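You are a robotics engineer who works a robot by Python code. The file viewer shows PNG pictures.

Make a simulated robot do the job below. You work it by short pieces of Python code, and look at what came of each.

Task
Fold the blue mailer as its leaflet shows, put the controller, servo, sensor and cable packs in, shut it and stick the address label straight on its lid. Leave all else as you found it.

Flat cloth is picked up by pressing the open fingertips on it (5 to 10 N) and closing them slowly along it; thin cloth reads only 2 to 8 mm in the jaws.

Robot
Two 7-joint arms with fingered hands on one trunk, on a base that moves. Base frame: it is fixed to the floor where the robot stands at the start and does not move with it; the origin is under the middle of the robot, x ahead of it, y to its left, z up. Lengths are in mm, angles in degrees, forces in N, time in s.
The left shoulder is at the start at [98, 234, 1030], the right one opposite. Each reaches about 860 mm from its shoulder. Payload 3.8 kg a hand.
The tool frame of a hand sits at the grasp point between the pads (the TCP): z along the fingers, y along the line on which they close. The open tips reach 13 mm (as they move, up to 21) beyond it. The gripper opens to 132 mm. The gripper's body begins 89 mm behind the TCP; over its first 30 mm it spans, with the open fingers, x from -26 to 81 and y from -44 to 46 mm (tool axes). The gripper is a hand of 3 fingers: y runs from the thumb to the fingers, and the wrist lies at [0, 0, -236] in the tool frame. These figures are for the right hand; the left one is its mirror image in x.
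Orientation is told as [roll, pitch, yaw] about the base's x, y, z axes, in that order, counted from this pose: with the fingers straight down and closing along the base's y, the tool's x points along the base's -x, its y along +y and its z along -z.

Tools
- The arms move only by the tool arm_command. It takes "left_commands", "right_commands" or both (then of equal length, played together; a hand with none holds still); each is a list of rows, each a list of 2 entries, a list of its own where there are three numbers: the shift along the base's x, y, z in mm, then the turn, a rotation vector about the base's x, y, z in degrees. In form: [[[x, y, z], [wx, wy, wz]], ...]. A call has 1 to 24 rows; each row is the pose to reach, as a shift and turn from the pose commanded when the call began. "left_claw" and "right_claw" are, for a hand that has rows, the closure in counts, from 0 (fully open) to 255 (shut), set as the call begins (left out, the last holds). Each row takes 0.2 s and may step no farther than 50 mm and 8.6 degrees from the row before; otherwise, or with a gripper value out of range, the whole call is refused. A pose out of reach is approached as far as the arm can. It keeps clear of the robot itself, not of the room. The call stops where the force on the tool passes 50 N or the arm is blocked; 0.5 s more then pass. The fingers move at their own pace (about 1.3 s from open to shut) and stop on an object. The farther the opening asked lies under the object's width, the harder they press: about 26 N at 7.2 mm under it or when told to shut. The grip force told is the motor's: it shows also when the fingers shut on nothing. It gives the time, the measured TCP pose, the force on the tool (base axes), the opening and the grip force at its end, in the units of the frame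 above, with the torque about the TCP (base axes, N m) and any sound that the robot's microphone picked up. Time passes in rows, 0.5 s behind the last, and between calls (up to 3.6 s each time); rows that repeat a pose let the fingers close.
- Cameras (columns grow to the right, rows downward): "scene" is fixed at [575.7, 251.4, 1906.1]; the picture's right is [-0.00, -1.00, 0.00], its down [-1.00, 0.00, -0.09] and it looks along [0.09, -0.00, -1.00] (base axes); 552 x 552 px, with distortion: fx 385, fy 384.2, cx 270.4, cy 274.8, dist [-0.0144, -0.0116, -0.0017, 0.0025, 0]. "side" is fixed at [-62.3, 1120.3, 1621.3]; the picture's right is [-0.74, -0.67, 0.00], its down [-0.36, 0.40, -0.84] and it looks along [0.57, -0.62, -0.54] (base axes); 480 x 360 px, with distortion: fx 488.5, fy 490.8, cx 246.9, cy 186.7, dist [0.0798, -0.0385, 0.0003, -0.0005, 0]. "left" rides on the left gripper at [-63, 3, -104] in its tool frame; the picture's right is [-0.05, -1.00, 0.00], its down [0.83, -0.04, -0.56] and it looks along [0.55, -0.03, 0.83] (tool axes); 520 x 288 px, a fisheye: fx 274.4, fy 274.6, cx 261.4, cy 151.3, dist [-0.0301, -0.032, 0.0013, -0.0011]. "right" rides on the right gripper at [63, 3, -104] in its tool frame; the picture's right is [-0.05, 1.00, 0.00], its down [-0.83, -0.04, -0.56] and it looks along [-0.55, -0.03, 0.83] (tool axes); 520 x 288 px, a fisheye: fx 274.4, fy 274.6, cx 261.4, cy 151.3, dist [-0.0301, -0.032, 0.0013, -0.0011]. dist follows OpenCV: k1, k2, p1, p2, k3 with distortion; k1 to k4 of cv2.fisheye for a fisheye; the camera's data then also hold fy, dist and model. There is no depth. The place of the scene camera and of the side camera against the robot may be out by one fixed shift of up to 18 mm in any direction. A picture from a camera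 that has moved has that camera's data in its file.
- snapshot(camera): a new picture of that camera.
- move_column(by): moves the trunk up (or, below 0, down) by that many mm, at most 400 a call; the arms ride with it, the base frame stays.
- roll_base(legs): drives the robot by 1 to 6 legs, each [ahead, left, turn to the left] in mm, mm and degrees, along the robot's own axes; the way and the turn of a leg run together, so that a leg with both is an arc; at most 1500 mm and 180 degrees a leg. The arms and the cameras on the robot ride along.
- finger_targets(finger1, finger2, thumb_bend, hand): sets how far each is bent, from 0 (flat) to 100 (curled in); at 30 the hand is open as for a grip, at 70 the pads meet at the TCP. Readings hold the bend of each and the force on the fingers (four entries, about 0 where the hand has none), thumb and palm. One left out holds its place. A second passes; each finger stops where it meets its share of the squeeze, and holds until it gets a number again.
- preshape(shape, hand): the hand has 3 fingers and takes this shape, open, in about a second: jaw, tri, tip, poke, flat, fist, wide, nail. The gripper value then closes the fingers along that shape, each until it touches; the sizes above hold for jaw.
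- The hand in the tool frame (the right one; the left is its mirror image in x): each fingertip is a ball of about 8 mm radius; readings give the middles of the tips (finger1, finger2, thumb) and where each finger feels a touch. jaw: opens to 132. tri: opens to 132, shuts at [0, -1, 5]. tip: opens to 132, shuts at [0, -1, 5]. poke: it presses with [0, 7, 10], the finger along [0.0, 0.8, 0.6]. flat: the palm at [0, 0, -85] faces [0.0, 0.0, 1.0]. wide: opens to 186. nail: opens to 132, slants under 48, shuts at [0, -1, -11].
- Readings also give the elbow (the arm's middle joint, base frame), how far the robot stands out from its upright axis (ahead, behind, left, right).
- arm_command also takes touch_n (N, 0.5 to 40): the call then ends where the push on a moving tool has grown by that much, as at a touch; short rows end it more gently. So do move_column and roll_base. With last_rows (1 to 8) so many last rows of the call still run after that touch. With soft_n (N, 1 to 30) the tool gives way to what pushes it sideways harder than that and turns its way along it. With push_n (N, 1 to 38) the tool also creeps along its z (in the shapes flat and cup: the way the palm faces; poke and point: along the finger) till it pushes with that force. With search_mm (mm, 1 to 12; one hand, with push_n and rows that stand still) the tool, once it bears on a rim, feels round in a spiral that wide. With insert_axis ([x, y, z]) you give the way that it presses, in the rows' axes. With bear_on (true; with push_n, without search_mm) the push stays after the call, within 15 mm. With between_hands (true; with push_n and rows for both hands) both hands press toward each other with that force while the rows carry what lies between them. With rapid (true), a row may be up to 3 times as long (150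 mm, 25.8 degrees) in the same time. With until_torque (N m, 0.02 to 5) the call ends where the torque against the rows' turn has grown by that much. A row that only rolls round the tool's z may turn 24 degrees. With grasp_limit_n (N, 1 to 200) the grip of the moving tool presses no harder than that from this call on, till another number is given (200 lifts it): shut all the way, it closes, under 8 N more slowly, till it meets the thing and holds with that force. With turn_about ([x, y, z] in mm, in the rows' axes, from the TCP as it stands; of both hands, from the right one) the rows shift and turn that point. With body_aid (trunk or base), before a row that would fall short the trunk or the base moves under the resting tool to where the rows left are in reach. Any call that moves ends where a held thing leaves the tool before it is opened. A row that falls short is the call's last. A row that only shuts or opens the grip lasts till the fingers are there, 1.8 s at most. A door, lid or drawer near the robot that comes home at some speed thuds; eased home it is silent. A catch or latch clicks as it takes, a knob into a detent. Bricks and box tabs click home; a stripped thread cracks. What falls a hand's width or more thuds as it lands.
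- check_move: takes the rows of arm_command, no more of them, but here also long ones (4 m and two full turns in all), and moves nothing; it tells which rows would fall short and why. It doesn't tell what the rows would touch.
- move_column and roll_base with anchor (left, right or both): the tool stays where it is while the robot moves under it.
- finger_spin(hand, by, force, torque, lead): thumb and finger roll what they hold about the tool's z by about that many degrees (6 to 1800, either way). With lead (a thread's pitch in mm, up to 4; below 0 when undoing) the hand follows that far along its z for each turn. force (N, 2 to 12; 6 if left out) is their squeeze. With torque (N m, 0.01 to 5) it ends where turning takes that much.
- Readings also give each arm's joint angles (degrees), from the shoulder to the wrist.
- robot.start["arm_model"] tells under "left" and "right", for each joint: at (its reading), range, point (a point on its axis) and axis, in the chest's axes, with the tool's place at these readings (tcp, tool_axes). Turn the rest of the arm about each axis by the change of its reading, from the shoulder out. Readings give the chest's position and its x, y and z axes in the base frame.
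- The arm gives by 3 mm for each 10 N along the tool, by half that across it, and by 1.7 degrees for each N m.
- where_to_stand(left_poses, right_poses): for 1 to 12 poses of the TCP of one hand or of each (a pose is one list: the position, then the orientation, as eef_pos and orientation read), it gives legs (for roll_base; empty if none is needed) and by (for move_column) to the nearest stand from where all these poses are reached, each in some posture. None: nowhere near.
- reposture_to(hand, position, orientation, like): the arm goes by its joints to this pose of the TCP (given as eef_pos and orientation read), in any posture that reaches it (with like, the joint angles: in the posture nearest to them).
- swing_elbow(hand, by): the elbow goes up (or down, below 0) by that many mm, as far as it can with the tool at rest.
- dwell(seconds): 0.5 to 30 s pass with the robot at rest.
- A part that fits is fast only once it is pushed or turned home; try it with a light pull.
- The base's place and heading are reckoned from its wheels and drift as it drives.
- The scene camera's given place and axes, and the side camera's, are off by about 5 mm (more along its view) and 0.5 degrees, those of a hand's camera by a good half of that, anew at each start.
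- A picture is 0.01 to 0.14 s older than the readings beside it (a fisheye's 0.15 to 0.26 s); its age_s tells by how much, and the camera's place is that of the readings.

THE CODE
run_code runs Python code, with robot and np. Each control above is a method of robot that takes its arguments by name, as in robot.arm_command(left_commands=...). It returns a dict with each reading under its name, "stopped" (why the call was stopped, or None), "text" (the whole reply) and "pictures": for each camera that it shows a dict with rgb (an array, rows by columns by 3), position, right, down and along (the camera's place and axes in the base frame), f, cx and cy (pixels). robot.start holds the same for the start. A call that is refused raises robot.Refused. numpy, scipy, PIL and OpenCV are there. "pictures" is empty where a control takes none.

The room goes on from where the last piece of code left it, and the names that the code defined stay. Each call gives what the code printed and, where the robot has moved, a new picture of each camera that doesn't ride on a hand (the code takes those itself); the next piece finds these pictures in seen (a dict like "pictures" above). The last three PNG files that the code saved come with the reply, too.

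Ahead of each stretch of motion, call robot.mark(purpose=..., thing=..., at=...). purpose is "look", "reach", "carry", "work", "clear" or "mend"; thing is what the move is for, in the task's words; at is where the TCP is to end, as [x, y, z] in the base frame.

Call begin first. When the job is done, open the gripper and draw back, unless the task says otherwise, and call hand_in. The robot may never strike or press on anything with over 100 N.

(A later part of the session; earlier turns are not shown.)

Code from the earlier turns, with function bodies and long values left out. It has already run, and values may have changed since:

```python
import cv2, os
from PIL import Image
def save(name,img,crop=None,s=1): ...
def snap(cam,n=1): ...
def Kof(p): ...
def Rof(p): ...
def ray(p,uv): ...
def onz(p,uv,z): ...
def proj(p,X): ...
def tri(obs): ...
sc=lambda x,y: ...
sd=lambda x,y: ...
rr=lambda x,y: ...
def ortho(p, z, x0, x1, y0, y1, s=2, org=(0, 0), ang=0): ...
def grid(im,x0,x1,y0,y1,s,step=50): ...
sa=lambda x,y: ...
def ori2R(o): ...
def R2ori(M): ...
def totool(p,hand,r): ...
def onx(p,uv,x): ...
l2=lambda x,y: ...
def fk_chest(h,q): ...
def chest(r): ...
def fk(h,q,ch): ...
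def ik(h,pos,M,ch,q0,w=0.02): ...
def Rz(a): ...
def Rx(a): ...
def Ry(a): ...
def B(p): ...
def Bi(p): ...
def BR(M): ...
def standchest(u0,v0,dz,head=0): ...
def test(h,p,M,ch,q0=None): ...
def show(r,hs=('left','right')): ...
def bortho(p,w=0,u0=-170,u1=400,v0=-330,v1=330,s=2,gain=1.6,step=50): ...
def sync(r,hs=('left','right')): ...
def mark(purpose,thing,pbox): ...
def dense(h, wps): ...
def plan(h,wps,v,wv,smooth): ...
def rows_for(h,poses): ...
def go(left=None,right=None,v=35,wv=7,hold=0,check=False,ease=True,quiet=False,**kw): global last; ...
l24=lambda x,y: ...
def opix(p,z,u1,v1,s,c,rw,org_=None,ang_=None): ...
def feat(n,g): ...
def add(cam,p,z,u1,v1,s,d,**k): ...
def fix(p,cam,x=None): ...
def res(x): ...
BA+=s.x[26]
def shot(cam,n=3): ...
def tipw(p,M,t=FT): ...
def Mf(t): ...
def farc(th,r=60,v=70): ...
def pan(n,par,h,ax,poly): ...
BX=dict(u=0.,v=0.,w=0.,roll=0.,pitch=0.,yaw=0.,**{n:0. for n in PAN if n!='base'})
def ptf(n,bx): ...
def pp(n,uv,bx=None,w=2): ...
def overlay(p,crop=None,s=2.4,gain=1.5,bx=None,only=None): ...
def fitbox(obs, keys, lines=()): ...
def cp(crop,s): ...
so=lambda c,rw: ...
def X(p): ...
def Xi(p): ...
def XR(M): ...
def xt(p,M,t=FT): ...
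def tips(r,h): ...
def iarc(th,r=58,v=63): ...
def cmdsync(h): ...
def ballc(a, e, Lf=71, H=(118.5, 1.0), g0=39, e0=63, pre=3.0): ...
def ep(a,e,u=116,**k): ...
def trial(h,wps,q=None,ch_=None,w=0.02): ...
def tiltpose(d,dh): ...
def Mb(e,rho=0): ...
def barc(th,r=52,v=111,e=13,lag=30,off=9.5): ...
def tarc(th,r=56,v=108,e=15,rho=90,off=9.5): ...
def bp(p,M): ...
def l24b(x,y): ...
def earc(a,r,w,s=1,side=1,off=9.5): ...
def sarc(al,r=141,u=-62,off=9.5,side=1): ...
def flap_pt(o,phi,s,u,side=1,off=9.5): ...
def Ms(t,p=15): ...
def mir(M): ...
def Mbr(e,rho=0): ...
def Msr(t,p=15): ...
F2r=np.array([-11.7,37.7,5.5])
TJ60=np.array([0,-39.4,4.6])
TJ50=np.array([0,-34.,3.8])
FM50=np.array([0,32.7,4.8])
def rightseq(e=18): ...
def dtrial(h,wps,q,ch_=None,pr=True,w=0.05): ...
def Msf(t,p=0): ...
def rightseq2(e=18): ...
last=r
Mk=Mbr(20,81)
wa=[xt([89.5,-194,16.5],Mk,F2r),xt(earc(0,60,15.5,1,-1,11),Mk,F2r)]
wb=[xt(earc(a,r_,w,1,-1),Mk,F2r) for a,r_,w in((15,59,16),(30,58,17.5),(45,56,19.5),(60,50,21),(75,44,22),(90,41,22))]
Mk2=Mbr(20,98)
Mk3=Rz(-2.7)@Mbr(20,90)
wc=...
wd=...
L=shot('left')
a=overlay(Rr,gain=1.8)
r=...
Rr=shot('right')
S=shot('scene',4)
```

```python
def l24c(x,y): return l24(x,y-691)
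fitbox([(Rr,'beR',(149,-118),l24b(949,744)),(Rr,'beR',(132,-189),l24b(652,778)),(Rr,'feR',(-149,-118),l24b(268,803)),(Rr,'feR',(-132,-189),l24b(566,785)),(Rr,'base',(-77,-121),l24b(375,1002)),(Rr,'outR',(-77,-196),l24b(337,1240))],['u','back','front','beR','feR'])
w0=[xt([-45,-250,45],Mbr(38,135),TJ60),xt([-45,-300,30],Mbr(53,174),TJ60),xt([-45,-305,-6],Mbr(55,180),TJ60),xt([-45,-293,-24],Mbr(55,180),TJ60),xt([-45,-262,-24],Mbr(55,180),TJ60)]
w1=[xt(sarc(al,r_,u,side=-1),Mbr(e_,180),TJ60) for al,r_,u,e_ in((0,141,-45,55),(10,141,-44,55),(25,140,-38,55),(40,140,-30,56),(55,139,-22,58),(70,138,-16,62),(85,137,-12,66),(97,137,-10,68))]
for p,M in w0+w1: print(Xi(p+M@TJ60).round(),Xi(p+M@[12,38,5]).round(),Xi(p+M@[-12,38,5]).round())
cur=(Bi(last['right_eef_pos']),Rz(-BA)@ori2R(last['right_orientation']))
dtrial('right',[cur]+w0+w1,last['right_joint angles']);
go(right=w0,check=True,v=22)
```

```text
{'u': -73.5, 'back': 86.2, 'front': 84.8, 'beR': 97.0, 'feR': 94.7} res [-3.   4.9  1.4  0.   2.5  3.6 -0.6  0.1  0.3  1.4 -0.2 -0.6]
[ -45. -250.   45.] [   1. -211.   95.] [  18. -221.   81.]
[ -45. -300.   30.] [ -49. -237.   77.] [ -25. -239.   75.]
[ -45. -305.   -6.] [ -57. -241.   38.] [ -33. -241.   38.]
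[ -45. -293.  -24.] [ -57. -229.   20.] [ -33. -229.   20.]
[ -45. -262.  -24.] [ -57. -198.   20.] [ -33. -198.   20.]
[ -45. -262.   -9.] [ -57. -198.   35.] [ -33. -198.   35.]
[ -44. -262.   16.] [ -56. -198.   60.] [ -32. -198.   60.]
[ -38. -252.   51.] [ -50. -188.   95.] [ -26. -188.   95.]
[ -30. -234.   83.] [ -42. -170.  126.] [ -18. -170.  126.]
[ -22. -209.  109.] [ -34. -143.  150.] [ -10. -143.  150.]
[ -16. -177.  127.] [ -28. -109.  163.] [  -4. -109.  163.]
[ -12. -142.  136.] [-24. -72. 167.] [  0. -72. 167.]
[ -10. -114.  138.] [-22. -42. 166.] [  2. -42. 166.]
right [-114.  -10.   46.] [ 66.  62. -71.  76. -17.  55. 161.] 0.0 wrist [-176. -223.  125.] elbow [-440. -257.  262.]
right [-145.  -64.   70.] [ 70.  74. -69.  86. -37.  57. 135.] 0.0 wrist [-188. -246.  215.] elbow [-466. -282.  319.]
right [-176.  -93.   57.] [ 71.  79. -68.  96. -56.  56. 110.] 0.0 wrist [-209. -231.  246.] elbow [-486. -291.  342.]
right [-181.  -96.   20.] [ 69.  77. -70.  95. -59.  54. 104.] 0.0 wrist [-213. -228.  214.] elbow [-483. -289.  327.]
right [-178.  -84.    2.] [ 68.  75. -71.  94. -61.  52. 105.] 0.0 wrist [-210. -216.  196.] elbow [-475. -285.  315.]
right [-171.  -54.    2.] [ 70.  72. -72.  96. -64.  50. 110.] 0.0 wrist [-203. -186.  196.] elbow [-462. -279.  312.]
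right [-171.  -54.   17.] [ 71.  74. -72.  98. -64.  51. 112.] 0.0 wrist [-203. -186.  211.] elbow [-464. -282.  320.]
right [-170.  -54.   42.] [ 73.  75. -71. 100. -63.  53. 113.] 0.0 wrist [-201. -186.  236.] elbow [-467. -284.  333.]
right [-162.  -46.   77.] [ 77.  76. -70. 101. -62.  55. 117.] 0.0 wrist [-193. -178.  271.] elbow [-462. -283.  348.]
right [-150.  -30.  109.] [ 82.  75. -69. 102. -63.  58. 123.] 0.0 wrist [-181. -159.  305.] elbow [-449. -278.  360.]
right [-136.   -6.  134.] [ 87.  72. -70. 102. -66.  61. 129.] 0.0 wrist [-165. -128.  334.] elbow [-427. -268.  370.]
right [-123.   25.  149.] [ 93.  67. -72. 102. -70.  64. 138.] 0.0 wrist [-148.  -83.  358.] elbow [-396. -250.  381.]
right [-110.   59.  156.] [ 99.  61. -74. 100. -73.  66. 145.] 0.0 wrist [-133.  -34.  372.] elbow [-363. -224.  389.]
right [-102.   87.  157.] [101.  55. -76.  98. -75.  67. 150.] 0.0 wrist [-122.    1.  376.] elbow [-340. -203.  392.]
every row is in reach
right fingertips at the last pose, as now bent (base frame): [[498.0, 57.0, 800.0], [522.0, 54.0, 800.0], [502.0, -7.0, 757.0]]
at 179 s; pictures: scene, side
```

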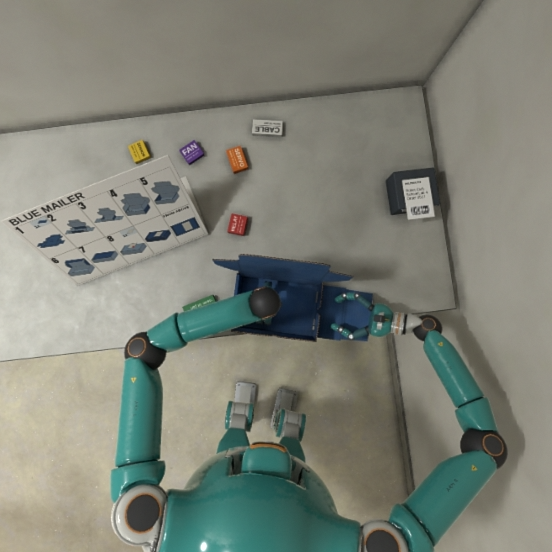

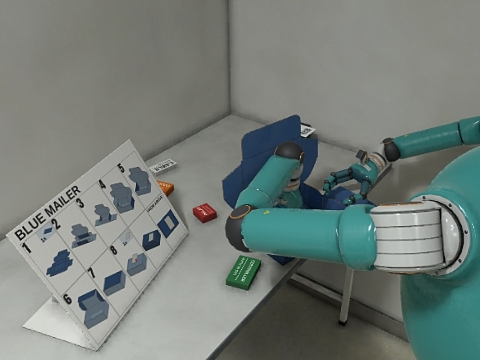

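```python
S=shot('scene',6)
el=np.array(last['right_elbow']); print(proj(S,el), last['stands out'])
crop=(380,280,552,552); im=np.array(Image.fromarray(S['rgb']).crop(crop).resize((172*4,272*4),Image.LANCZOS))
def dot(P,c):
    for q in (proj(S,P).reshape(-1,2)-crop[:2]+.5)*4-.5: cv2.circle(im,(int(q[0]),int(q[1])),2,c,-1)
dot(el,(255,0,0))
for vv,c in((-370,(255,255,0)),(-330,(0,255,255)),(-300,(0,0,255))):
    dot(B([[u_,vv,261] for u_ in range(-600,-100,10)]),c)
dot(B([[u_,-370,-780] for u_ in range(-900,-100,20)]),(255,0,255))
dot(B([[u_,-362,-1] for u_ in range(-140,0,10)]),(0,255,0))
save('a.png',im)
```

```text
[482.8 445.4] [581.0, 280.0, 392.0, 532.0]
at 179 s; pictures: a.png
```

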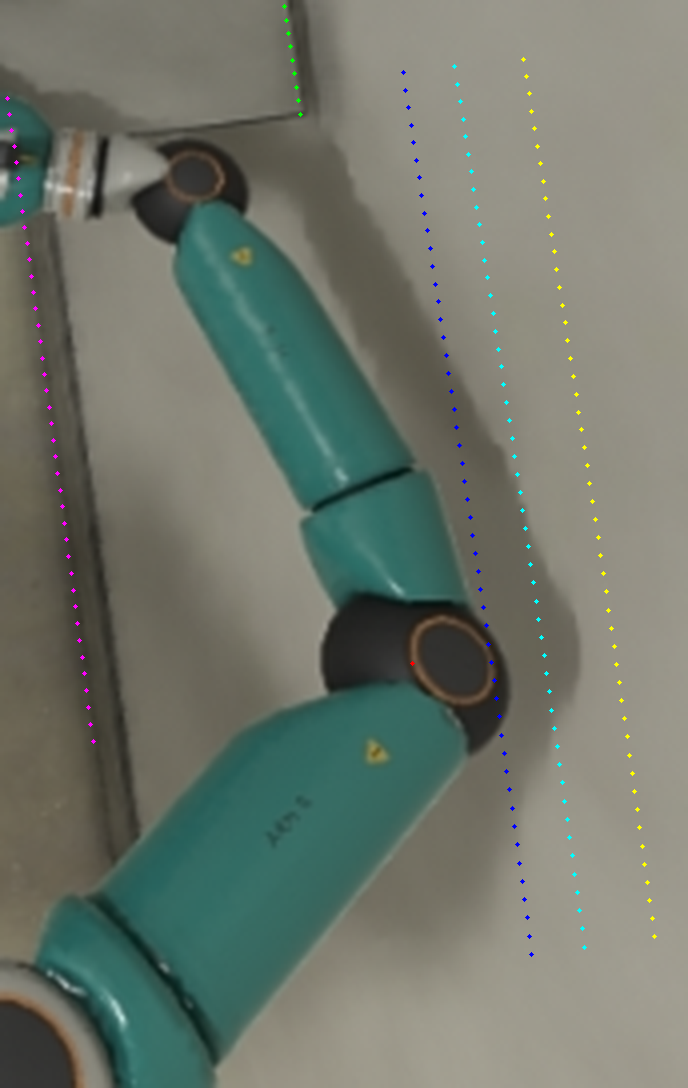

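```python
BX.update(back=84.5,front=84,beR=92,feR=91)
mark('reach','blue mailer',w0[-1][0])
r=go(right=w0[:1],v=24,wv=8,quiet=True,ease=False); print(Bi(r['right_elbow']),r['right_joint angles'])
if Bi(r['right_elbow'])[1]>-295:
    r=go(right=w0[1:],v=20,wv=8); print(tips(r,'right'))
Rr=shot('right'); save('b.png',overlay(Rr,gain=1.6))
go(right=w1,check=True,v=14)
```

```text
[-465.5 -281.4  318.9] [70.4, 73.4, -68.8, 85.9, -37.1, 57.5, 133.9]
t 183.2 stopped: None
right box [-170.   -54.3    3.2] ori [35.3, 0.3, -6.8] F [ 0.2 -0.   1.1] open 60.0 ff [0.0, 0.0, 0.1, 0.1, 0.3, 0.1]
   q [70.0, 71.9, -71.5, 95.9, -63.9, 50.7, 110.2] elbow [-461.  -279.9  311. ] bend [52.0, 52.0, 52.0] tips [[11.6, 38.0, 4.9], [-11.9, 37.5, 5.1], [-0.6, -39.1, 3.2]]
left_touch [[-12.3, 24.9, 12.9], [11.1, 26.2, 12.3], [-0.3, -25.0, 12.5]]
right_touch [None, None, [-0.2, -38.8, -27.6]]
[[ -55.4 -198.6   21.2]
 [ -31.9 -198.8   20.6]
 [ -43.2 -262.5  -22. ]]
every row is in reach
right fingertips at the last pose, as now bent (base frame): [[552.0, 208.0, 947.0], [576.0, 205.0, 946.0], [555.0, 136.0, 919.0]]
at 183 s; pictures: scene, side, b.png
```

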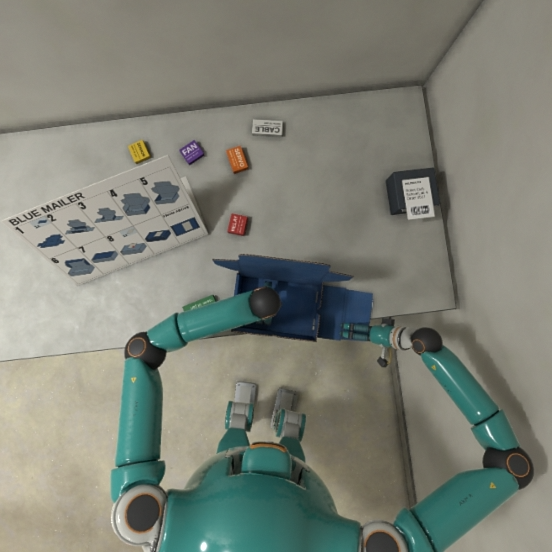

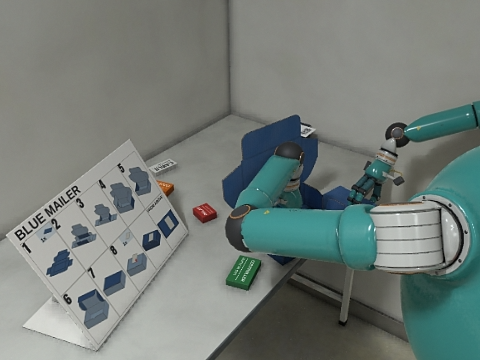

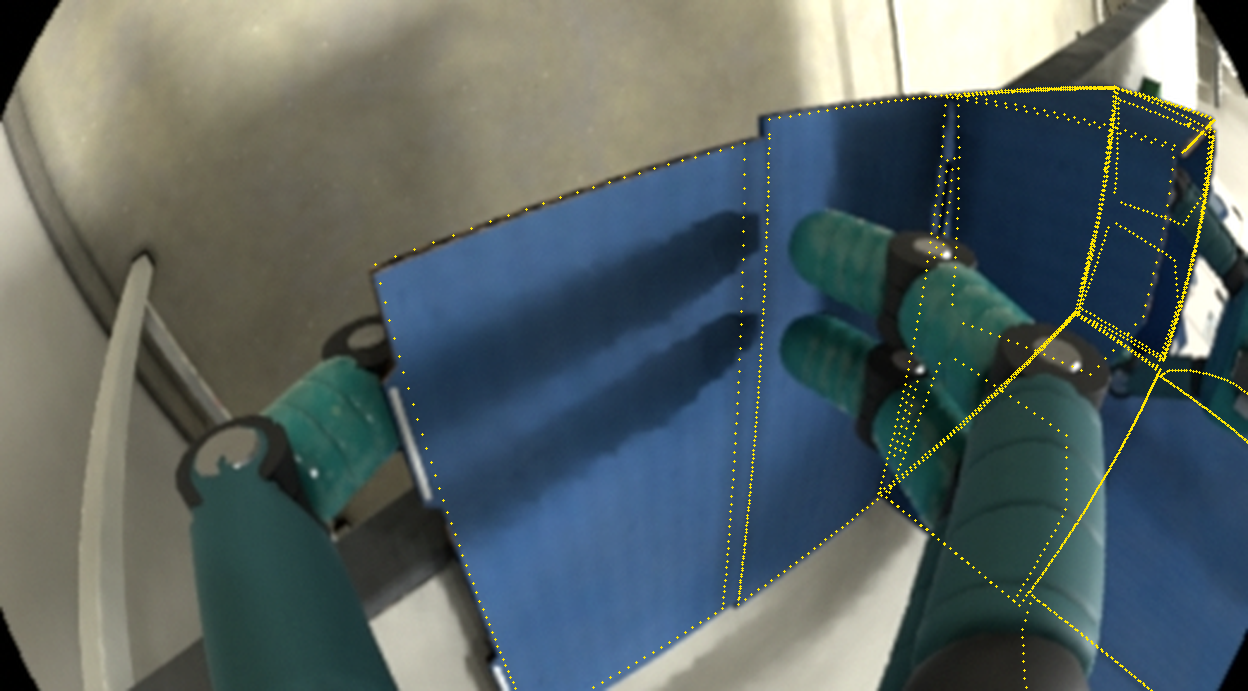

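```python
w1=[xt(sarc(al,r_,u,side=-1),Mbr(e_,180),TJ60) for al,r_,u,e_ in((0,143,-44,54),(10,143,-43,53),(25,141,-38,54),(40,140,-30,56),(55,139,-22,58),(70,138,-16,62),(85,137,-12,66),(97,137,-10,68))]
mark('work','blue mailer',w1[-1][0])
r=go(right=w1,v=14,hold=1); print(tips(r,'right')); show(r,['left'])
BX.update(outR=88,rimR=12,inR=12)
Rr=shot('right'); L=shot('left'); save('b.png',np.vstack([overlay(L,gain=1.8),overlay(Rr,gain=1.8)]))
S=shot('scene',4); save('a.png',overlay(S,(190,230,410,370),6,1.3))
```

```text
t 187.6 stopped: None
right box [-102.3   87.4  156.3] ori [21.9, 0.2, -6.9] F [-0.5 -1.   1. ] open 59.4 ff [0.0, 0.0, 0.0, 0.0, 1.4, 0.1]
   q [100.8, 55.2, -75.1, 97.8, -75.3, 67.5, 149.4] elbow [-338.1 -204.5  389.5] bend [52.0, 52.0, 52.0] tips [[11.6, 38.0, 4.9], [-11.9, 37.5, 5.1], [-0.6, -39.1, 3.2]]
left_touch [[-11.6, 25.1, 13.3], [10.4, 25.6, 13.2], [1.0, -25.2, 12.9]]
right_touch [None, None, [-0.3, -33.0, 9.4]]
[[ -22.4  -41.9  166. ]
 [   1.1  -42.2  165.5]
 [ -10.1 -114.   138.7]]
t 187.6 stopped: None
left box [-63.6 188.8  16.6] ori [0.1, 0.2, 83.1] F [-3.   4.2 22. ] open 37.4 ff [10.7, 5.7, 0.0, 0.0, 6.3, 0.0]
   q [78.1, 34.3, -57.4, 86.7, -112.9, 94.3, 65.7] elbow [-146.1  477.5  240.3] bend [60.0, 59.0, 60.0] tips [[-11.8, 25.9, 4.6], [11.7, 25.9, 4.1], [0.0, -23.0, 2.1]]
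left_touch [[-11.6, 25.1, 13.3], [10.4, 25.6, 13.2], [1.0, -25.2, 12.9]]
right_touch [None, None, [-0.3, -33.0, 9.4]]
at 188 s; pictures: scene, side, b.png, a.png
```

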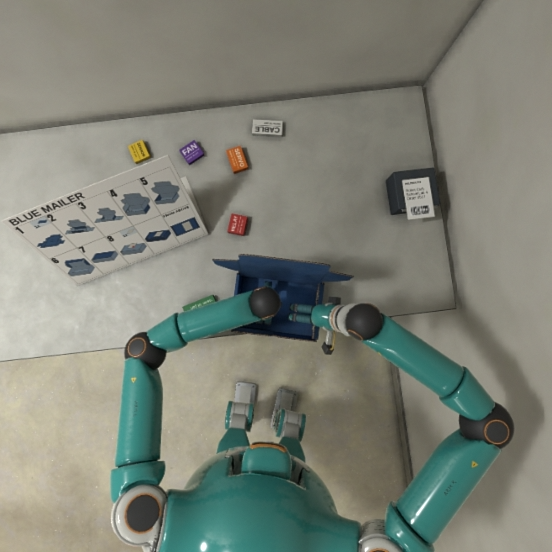

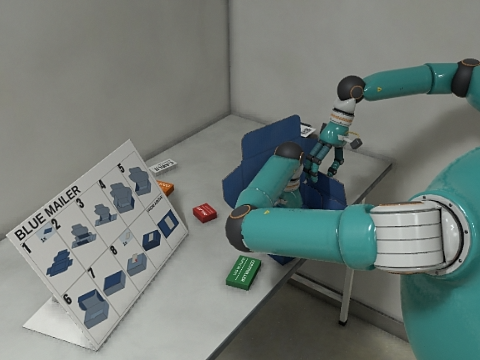

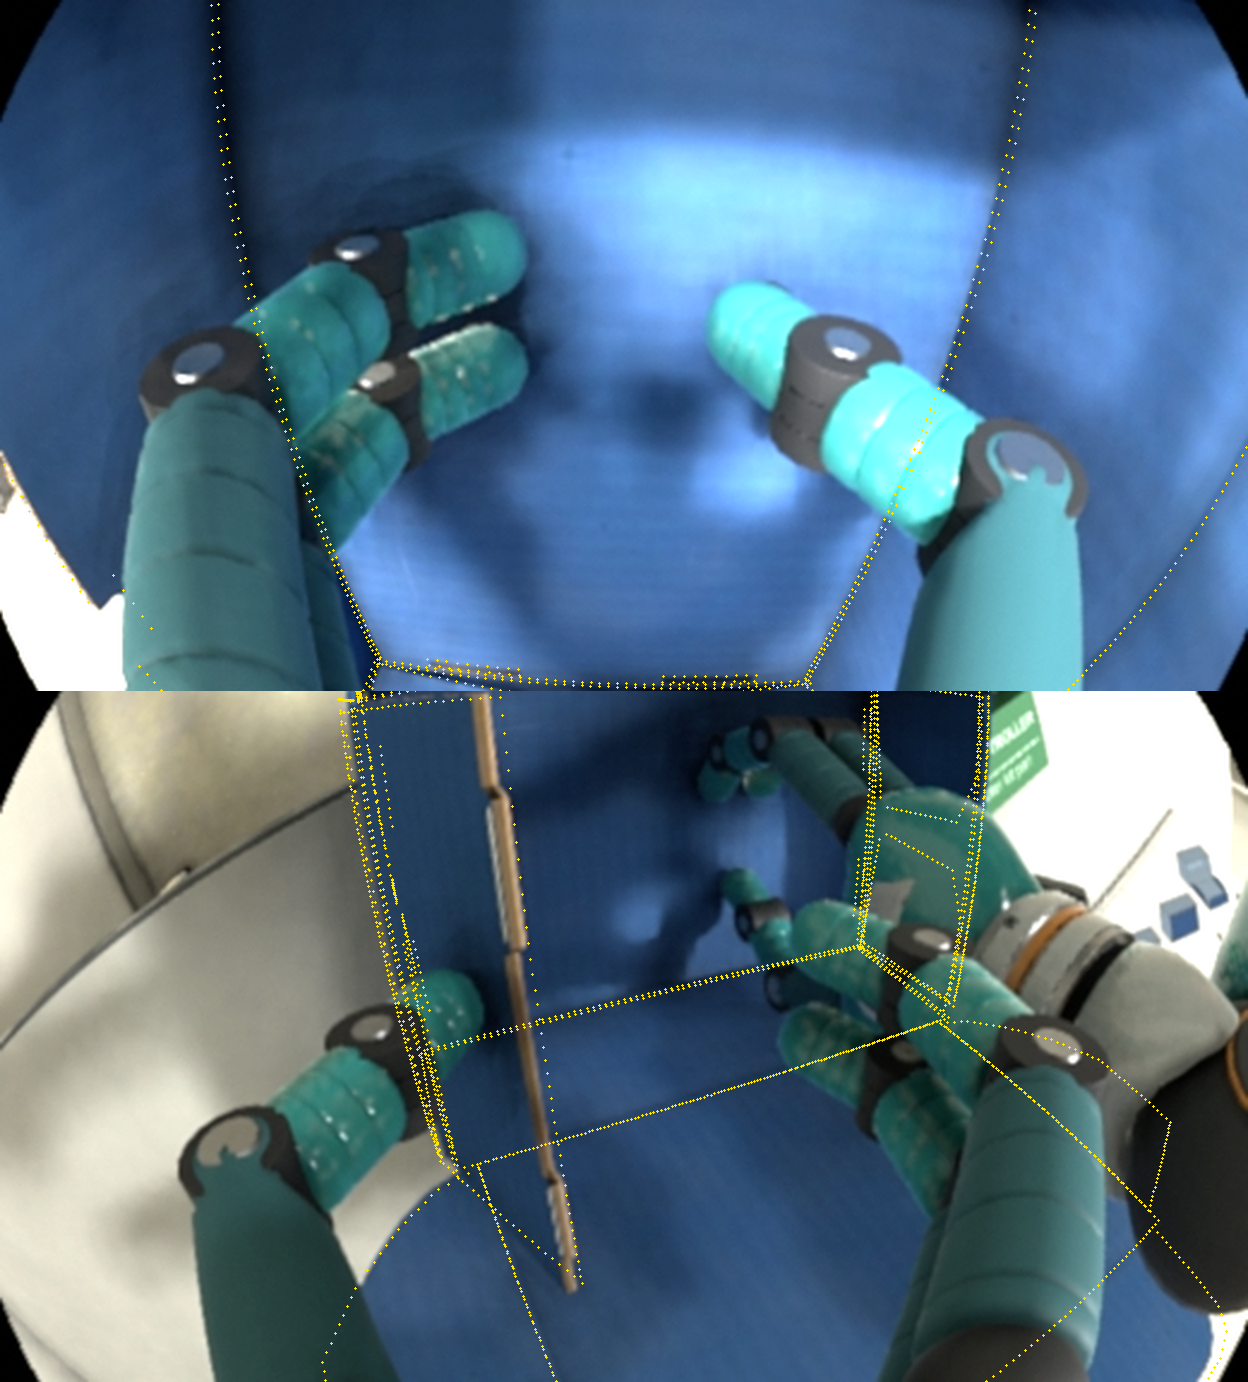

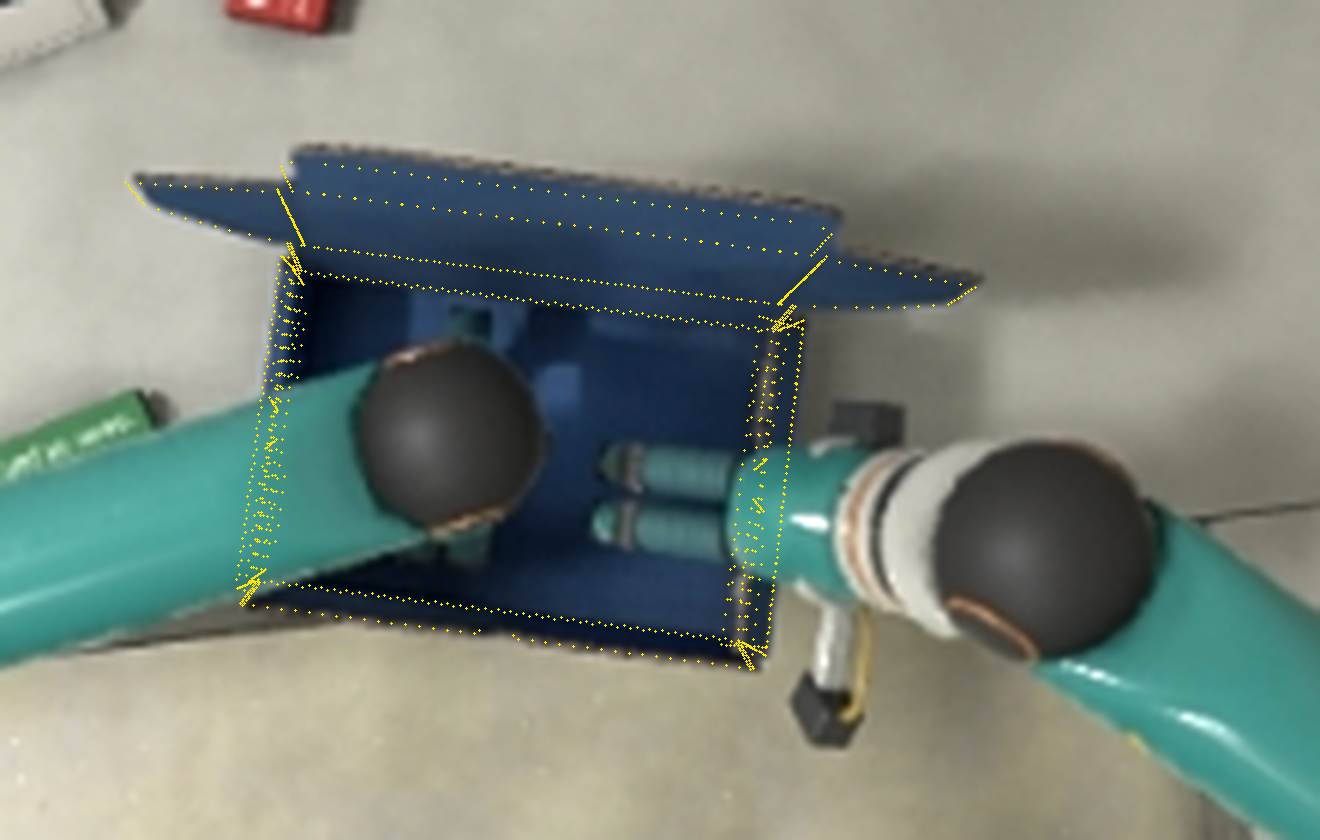

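```python
BX.update(back=83.5)
w0=[xt([-10,-160,141],Mbr(64,180),TJ60),xt([-10,-215,143],Mbr(60,180),TJ60),xt([-8,-215,170],Msf(33),FM50),xt([-5,-246,148],Msf(40),FM50),xt([-3,-228,104],Msf(42),FM50)]
seq=[(55,4,48,42),(70,12,48,38),(82,18,47,33),(90,28,46,29),(90,50,45,26),(90,70,44,25),(90,90,43.5,25),(90,105,44.5,22)]
w1=[xt(flap_pt(o,ph,s_,-2,-1),Msf(t),FM50) for o,ph,s_,t in seq]
w2=[xt([-2,-132,52],Msf(12),TJ50),xt([-2,-132.5,47],Msf(0),TJ50)]
for p,M in w0+w1+w2: print(Xi(p+M@FM50).round(),Xi(p+M@TJ50).round())
cur=(Bi(last['right_eef_pos']),Rz(-BA)@ori2R(last['right_orientation']))
o=dtrial('right',[cur]+w0+w1+w2+[bp([-2,-117,29],Msf(0))],last['right_joint angles']);
go(right=w0,check=True,v=24)
```

```text
[-10. -95. 172.] [ -10. -155.  144.]
[ -10. -152.  179.] [ -10. -211.  146.]
[  -8. -215.  170.] [  -8. -271.  135.]
[  -5. -246.  148.] [  -5. -298.  106.]
[  -3. -228.  104.] [  -3. -278.   60.]
[  -2. -201.  104.] [  -2. -251.   60.]
[  -2. -164.  124.] [  -2. -218.   84.]
[  -2. -133.  130.] [  -2. -189.   94.]
[  -2. -106.  127.] [  -2. -165.   96.]
[ -2. -90. 118.] [  -2. -150.   90.]
[ -2. -79. 105.] [  -2. -140.   78.]
[ -2. -73.  90.] [  -2. -133.   63.]
[ -2. -70.  77.] [  -2. -132.   53.]
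[ -2. -67.  65.] [  -2. -132.   52.]
[ -2. -66.  46.] [  -2. -132.   47.]
right [-102.   87.  156.] [101.  55. -75.  98. -75.  68. 150.] 0.0 wrist [-122.    1.  376.] elbow [-340. -203.  390.]
right [-113.   41.  162.] [ 97.  64. -72. 100. -71.  66. 142.] 0.0 wrist [-137.  -60.  375.] elbow [-378. -236.  387.]
right [-126.  -14.  167.] [ 91.  72. -69.  99. -65.  66. 131.] 0.0 wrist [-153. -129.  371.] elbow [-420. -264.  385.]
right [-138.  -75.  156.] [ 85.  78. -67.  95. -58.  67. 118.] 0.0 wrist [-168. -200.  354.] elbow [-455. -280.  379.]
right [-142. -104.  131.] [ 77.  78. -64.  89. -51.  67. 105.] 0.0 wrist [-177. -252.  312.] elbow [-471. -287.  358.]
right [-136.  -86.   86.] [ 74.  74. -65.  87. -51.  62. 102.] 0.0 wrist [-172. -240.  261.] elbow [-460. -281.  332.]
right [-128.  -60.   86.] [ 75.  72. -66.  89. -53.  59. 106.] 0.0 wrist [-165. -214.  261.] elbow [-449. -277.  329.]
right [-120.  -26.  108.] [ 81.  71. -68.  94. -59.  59. 117.] 0.0 wrist [-154. -167.  294.] elbow [-430. -269.  345.]
right [-113.    4.  116.] [ 87.  67. -71.  97. -66.  59. 127.] 0.0 wrist [-143. -121.  314.] elbow [-406. -257.  357.]
right [-107.   29.  116.] [ 91.  63. -74.  97. -71.  60. 135.] 0.0 wrist [-134.  -83.  322.] elbow [-384. -242.  363.]
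right [-104.   44.  108.] [ 93.  60. -76.  97. -74.  61. 139.] 0.0 wrist [-128.  -57.  320.] elbow [-368. -229.  364.]
right [-101.   55.   96.] [ 93.  58. -77.  96. -76.  60. 141.] 0.0 wrist [-124.  -43.  310.] elbow [-359. -222.  359.]
right [-100.   61.   80.] [ 93.  56. -78.  96. -77.  59. 142.] 0.0 wrist [-123.  -36.  295.] elbow [-354. -217.  351.]
right [-99.  63.  70.] [ 94.  55. -80.  95. -80.  60. 144.] 0.0 wrist [-120.  -23.  289.] elbow [-346. -209.  350.]
right [-99.  65.  63.] [ 98.  49. -84.  93. -85.  66. 151.] 0.0 wrist [-110.   17.  294.] elbow [-321. -183.  362.]
right [-98.  66.  51.] [103.  42. -89.  89. -88.  74. 156.] 0.0 wrist [-98.  66. 287.] elbow [-295. -144.  369.]
right [-103.   48.   29.] [100.  43. -90.  89. -90.  72. 155.] 0.0 wrist [-103.   48.  265.] elbow [-301. -155.  359.]
every row is in reach
right fingertips at the last pose, as now bent (base frame): [[536.0, 27.0, 888.0], [560.0, 24.0, 888.0], [541.0, -32.0, 837.0]]
at 188 s; pictures: scene, side
```

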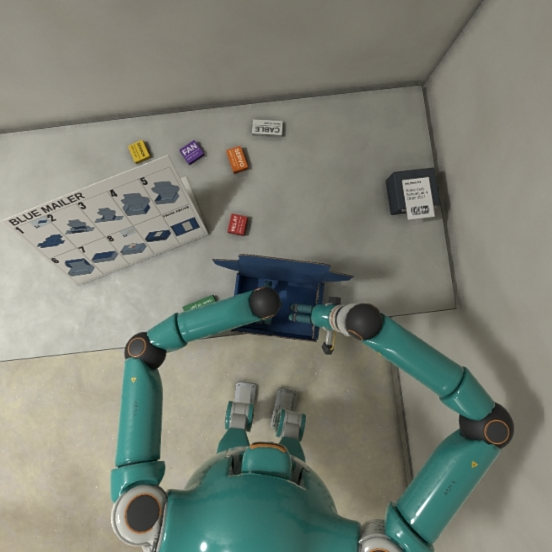

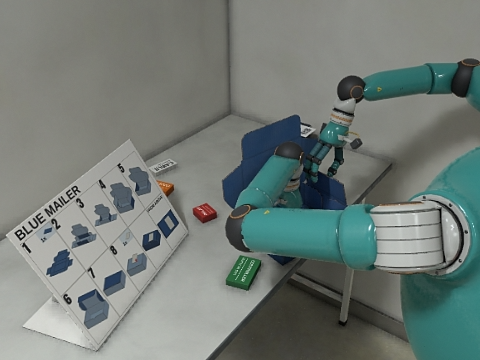

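```python
mark('reach','blue mailer',w0[-1][0])
r=go(right=w0,v=24,right_claw=158); print(tips(r,'right'))
BX.update(outR=58,rimR=2,inR=2)
Rr=shot('right'); save('b.png',overlay(Rr,gain=1.6))
go(right=w1+w2,check=True,v=20)
```

```text
t 190.3 stopped: None
right box [-135.1  -86.2   86.6] ori [42.0, 0.3, -6.9] F [0.8 0.7 0.4] open 49.4 ff [0.0, 0.1, 0.0, 0.0, 0.0, 0.1]
   q [73.1, 73.5, -64.1, 86.5, -51.4, 62.6, 102.0] elbow [-458.3 -283.   330. ] bend [55.0, 55.0, 55.0] tips [[11.9, 33.1, 4.7], [-12.4, 32.6, 5.2], [0.6, -33.1, 4.4]]
left_touch [[-11.1, 25.0, 13.0], [10.7, 26.8, 13.1], [-0.8, -25.2, 12.9]]
[[ -14.2 -227.7  105.3]
 [  10.1 -227.7  104.5]
 [  -3.1 -277.1   61.2]]
every row is in reach
right fingertips at the last pose, as now bent (base frame): [[557.0, 184.0, 826.0], [581.0, 181.0, 826.0], [561.0, 116.0, 827.0]]
at 190 s; pictures: scene, side, b.png
```

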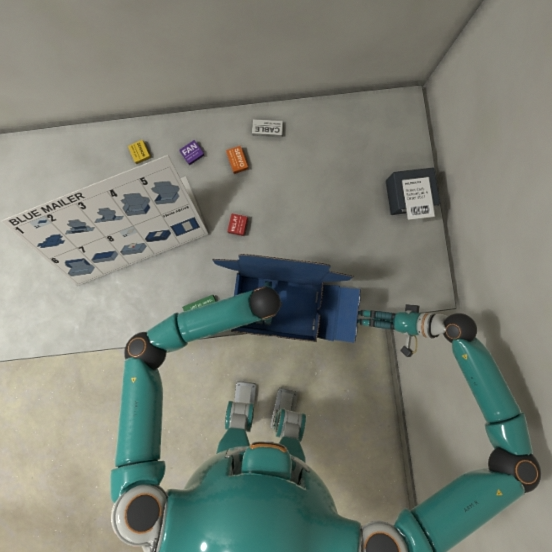

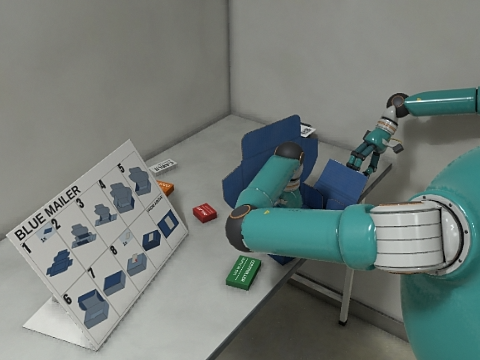

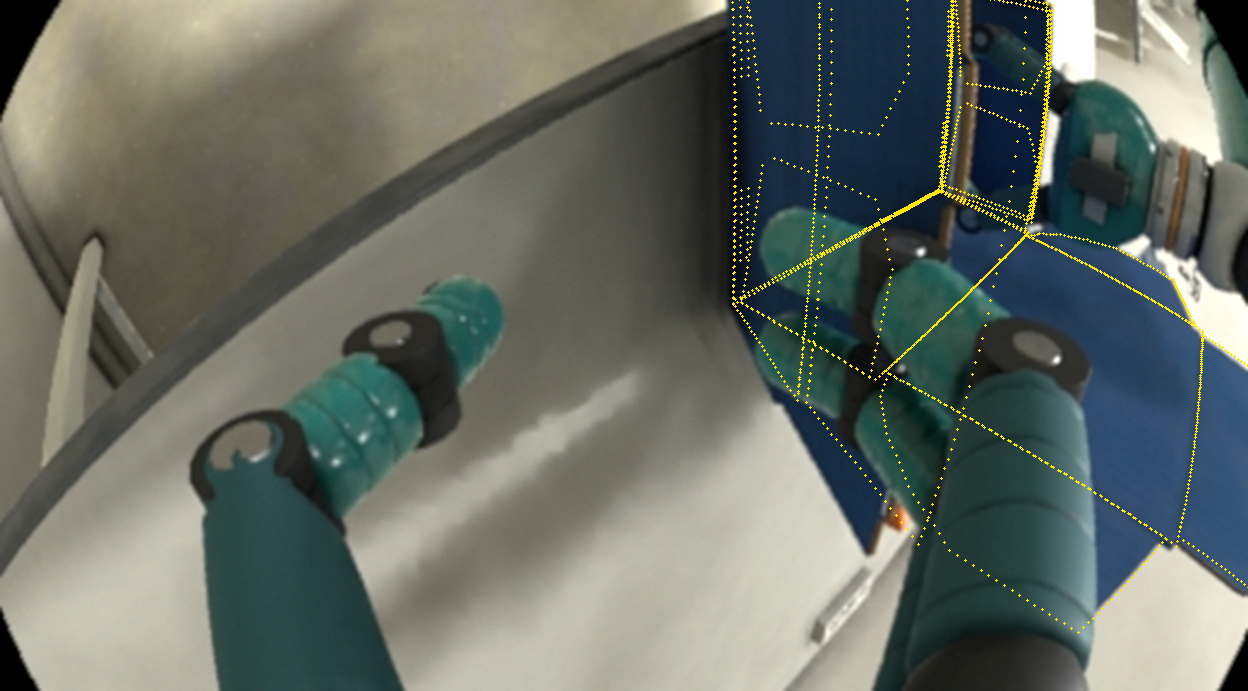

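```python
mark('work','blue mailer',w2[-1][0])
r=go(right=w1,v=13,wv=5,quiet=True); print(r['stopped'],r['right_wrist_force'],r['right_finger forces'],tips(r,'right'))
if not r['stopped'] and np.linalg.norm(r['right_wrist_force'])<7:
    r=go(right=w2,v=7,wv=5,hold=1); print(tips(r,'right')); show(r,['left'])
BX.update(outR=90,rimR=66,inR=66)
Rr=shot('right'); L=shot('left'); save('b.png',np.vstack([overlay(L,gain=1.8),overlay(Rr,gain=1.8)]))
S=shot('scene',4); save('a.png',overlay(S,(190,230,410,370),6,1.3))
```

```text
None [-0.5, 0.7, 1.8] [0.8, 1.0, 0.1, 0.1, 0.1, 0.1] [[ -13.1  -70.1   79.4]
 [  10.7  -69.3   80. ]
 [  -1.7 -133.9   55.2]]
t 195.9 stopped: None
right box [-99.7  65.8  52.3] ori [0.1, 0.2, -6.8] F [-0.5  0.3  1.7] open 50.0 ff [0.3, 1.6, 0.0, 0.0, 0.0, 0.0]
   q [104.0, 41.9, -90.5, 89.0, -86.7, 72.7, 155.8] elbow [-295.9 -145.   376.6] bend [54.0, 55.0, 55.0] tips [[11.7, 33.9, 5.2], [-12.7, 33.0, 6.7], [0.6, -35.3, 3.9]]
left_touch [[-12.0, 25.4, 12.9], [10.8, 25.9, 13.1], [-0.8, -24.8, 12.9]]
right_touch [None, [-12.2, 30.5, 13.1], None]
[[ -15.   -65.5   47.2]
 [   9.4  -66.3   45.6]
 [  -3.7 -134.7   48.3]]
t 195.9 stopped: None
left box [-62.6 189.3  16.4] ori [0.2, 0.2, 83.1] F [-4.7  3.7 21.4] open 37.4 ff [10.1, 4.9, 0.1, 0.1, 5.4, 0.1]
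   q [78.3, 34.3, -57.4, 86.7, -112.8, 94.4, 65.7] elbow [-144.5  477.7  240.4] bend [60.0, 59.0, 60.0] tips [[-11.8, 25.9, 4.6], [11.4, 27.3, 4.6], [0.0, -23.0, 2.1]]
left_touch [[-12.0, 25.4, 12.9], [10.8, 25.9, 13.1], [-0.8, -24.8, 12.9]]
right_touch [None, [-12.2, 30.5, 13.1], None]
at 196 s; pictures: scene, side, b.png, a.png
```

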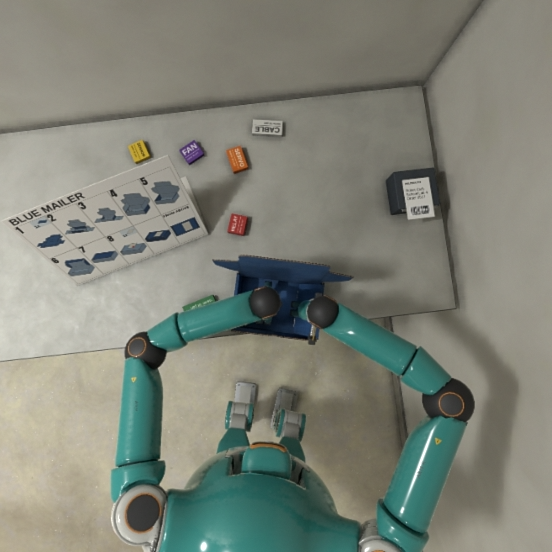

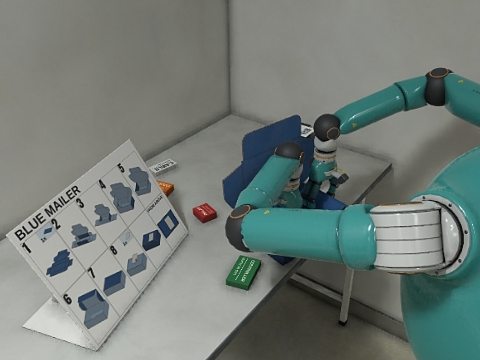

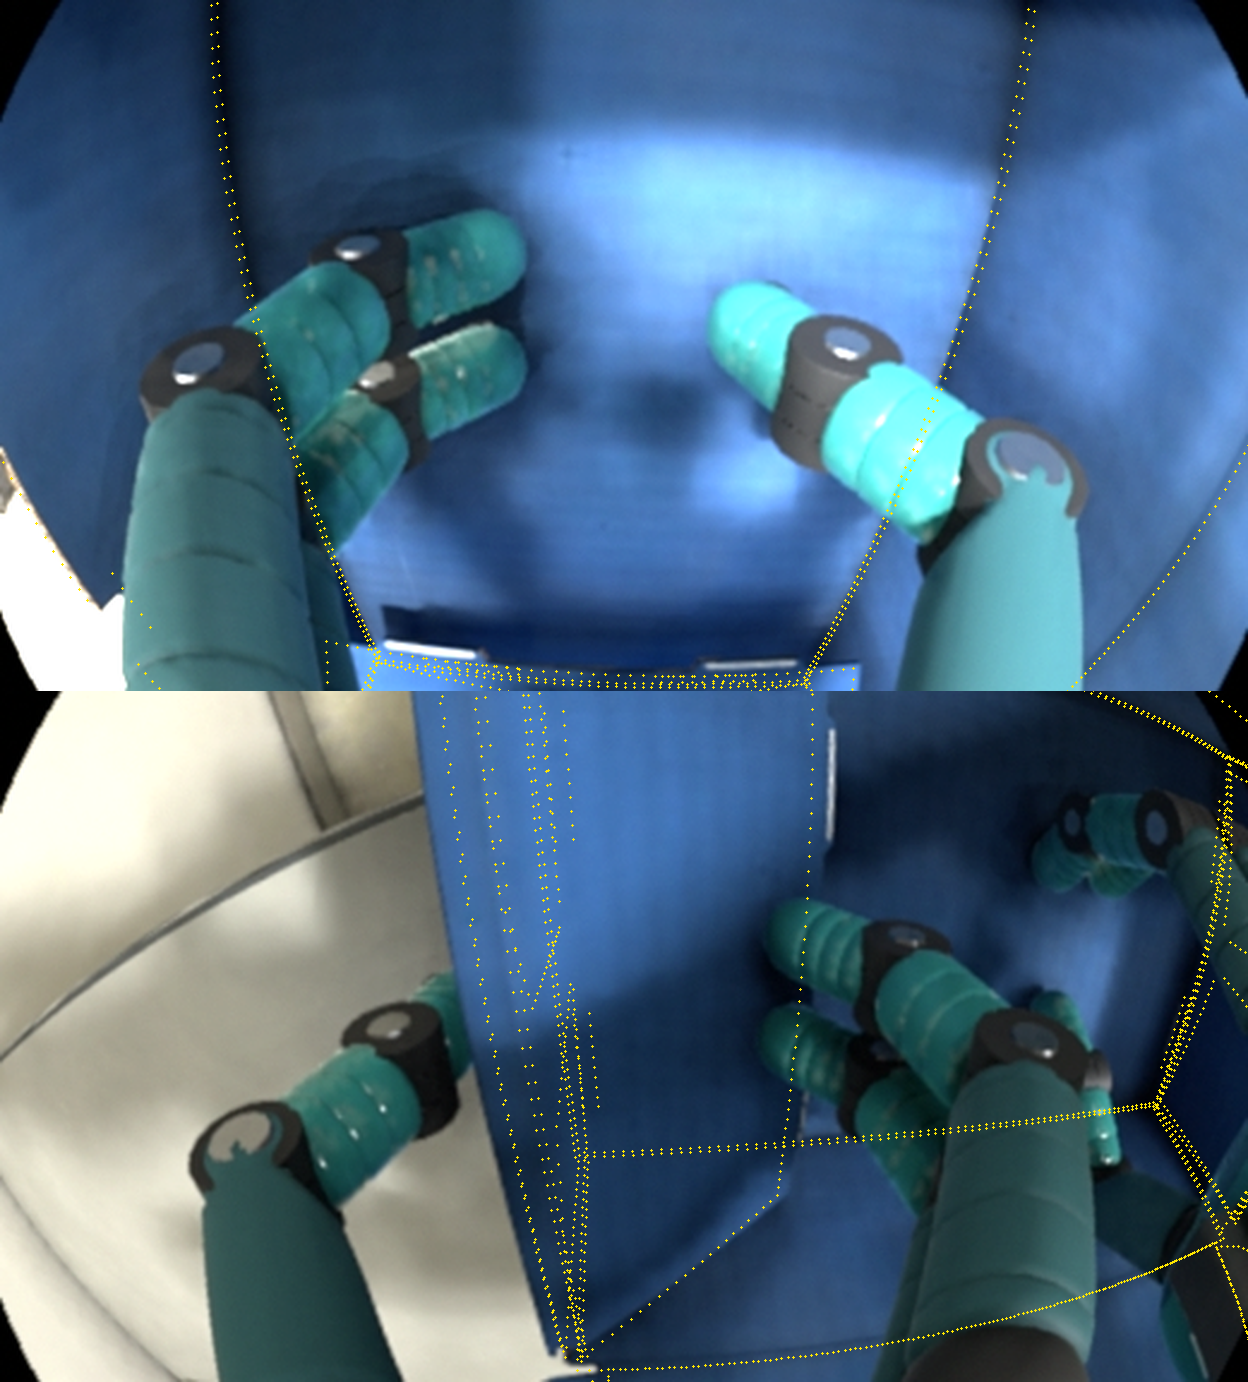

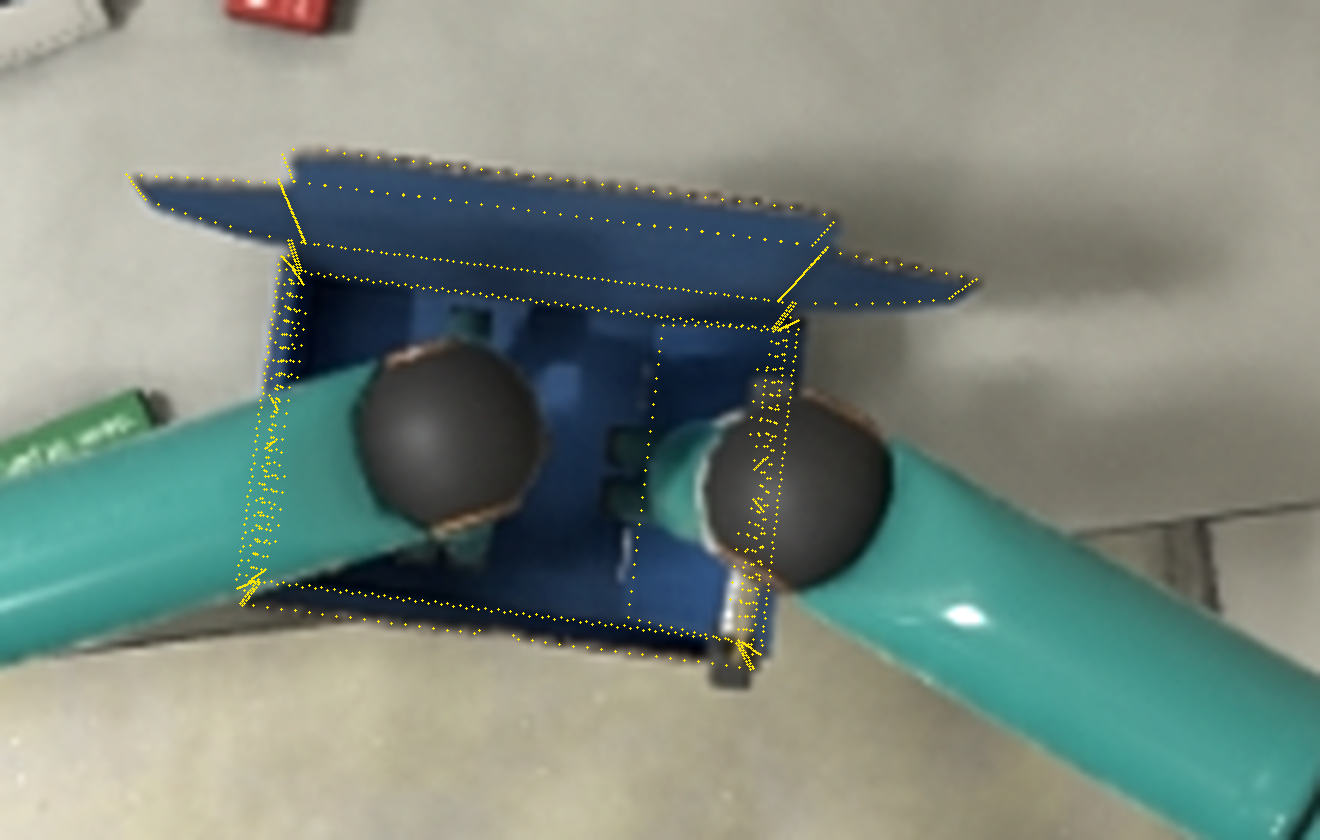

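```python
tg=[-2,-117.5,28]
mark('work','blue mailer',X(tg))
r=go(right=[bp([-2,-108,36],Msf(0)),bp(tg,Msf(0))],v=4,hold=5,right_claw=255,grasp_limit_n=200); print(tips(r,'right')); show(r,['left']); print([l for l in r['text'].split('\n') if not l.startswith(('left_','right_'))])
BX.update(outR=90,rimR=90,inR=90)
Rr=shot('right'); L=shot('left',6); save('b.png',np.vstack([overlay(L,gain=1.8,only=['base']),overlay(Rr,gain=1.8,only=['base'])]))
save('a.png',np.clip(L['rgb']*2.,0,255).astype(np.uint8),(150,240,370,288),6)
```

```text
t 199.2 stopped: None
right box [-101.3   49.4   31.2] ori [0.3, 0.2, -6.8] F [-0.8  1.   6.9] open 24.5 ff [8.8, 8.5, 0.1, 0.1, 16.2, 0.1]
   q [101.6, 43.3, -91.4, 89.0, -88.4, 70.7, 154.4] elbow [-298.2 -153.3  365.2] bend [65.0, 65.0, 64.0] tips [[11.8, 17.0, 2.8], [-11.7, 16.5, 3.3], [0.0, -15.0, 2.0]]
left_touch [[-12.1, 24.7, 13.1], [11.5, 24.6, 12.7], [-0.8, -25.2, 13.9]]
right_touch [[12.1, 12.5, 4.3], [-12.8, 12.0, 5.3], [-0.5, -8.6, 1.2]]
[[ -12.9  -98.7   28.5]
 [  10.6  -99.1   27.9]
 [  -0.9 -130.7   29.1]]
t 199.2 stopped: None
left box [-63.  189.4  16.4] ori [0.0, 0.1, 83.0] F [-2.4  3.9 22.4] open 37.4 ff [10.5, 5.4, 0.1, 0.1, 6.2, 0.0]
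   q [78.2, 34.3, -57.4, 86.7, -112.9, 94.3, 65.8] elbow [-144.5  478.   239.1] bend [60.0, 59.0, 60.0] tips [[-11.8, 25.9, 4.6], [12.0, 25.9, 4.5], [0.0, -23.0, 2.1]]
left_touch [[-12.1, 24.7, 13.1], [11.5, 24.6, 12.7], [-0.8, -25.2, 13.9]]
right_touch [[12.1, 12.5, 4.3], [-12.8, 12.0, 5.3], [-0.5, -8.6, 1.2]]
['t: 199.2', "right joints allow a turn about the tool's z of: [10.0, -320.0]", 'trunk travel left (down, up): [-435.0, 46.0]', 'robot x, y, heading: [73.2, 292.1, -9.8]', 'stands out: [572.0, 280.0, 391.0, 401.0]', 'chest position: [91.4, 292.0, 1141.8]', 'chest axes: [[0.938, -0.1573, -0.309], [0.1653, 0.9862, -0.0003], [0.3048, -0.0508, 0.951]]']
at 200 s; pictures: scene, side, b.png, a.png
```

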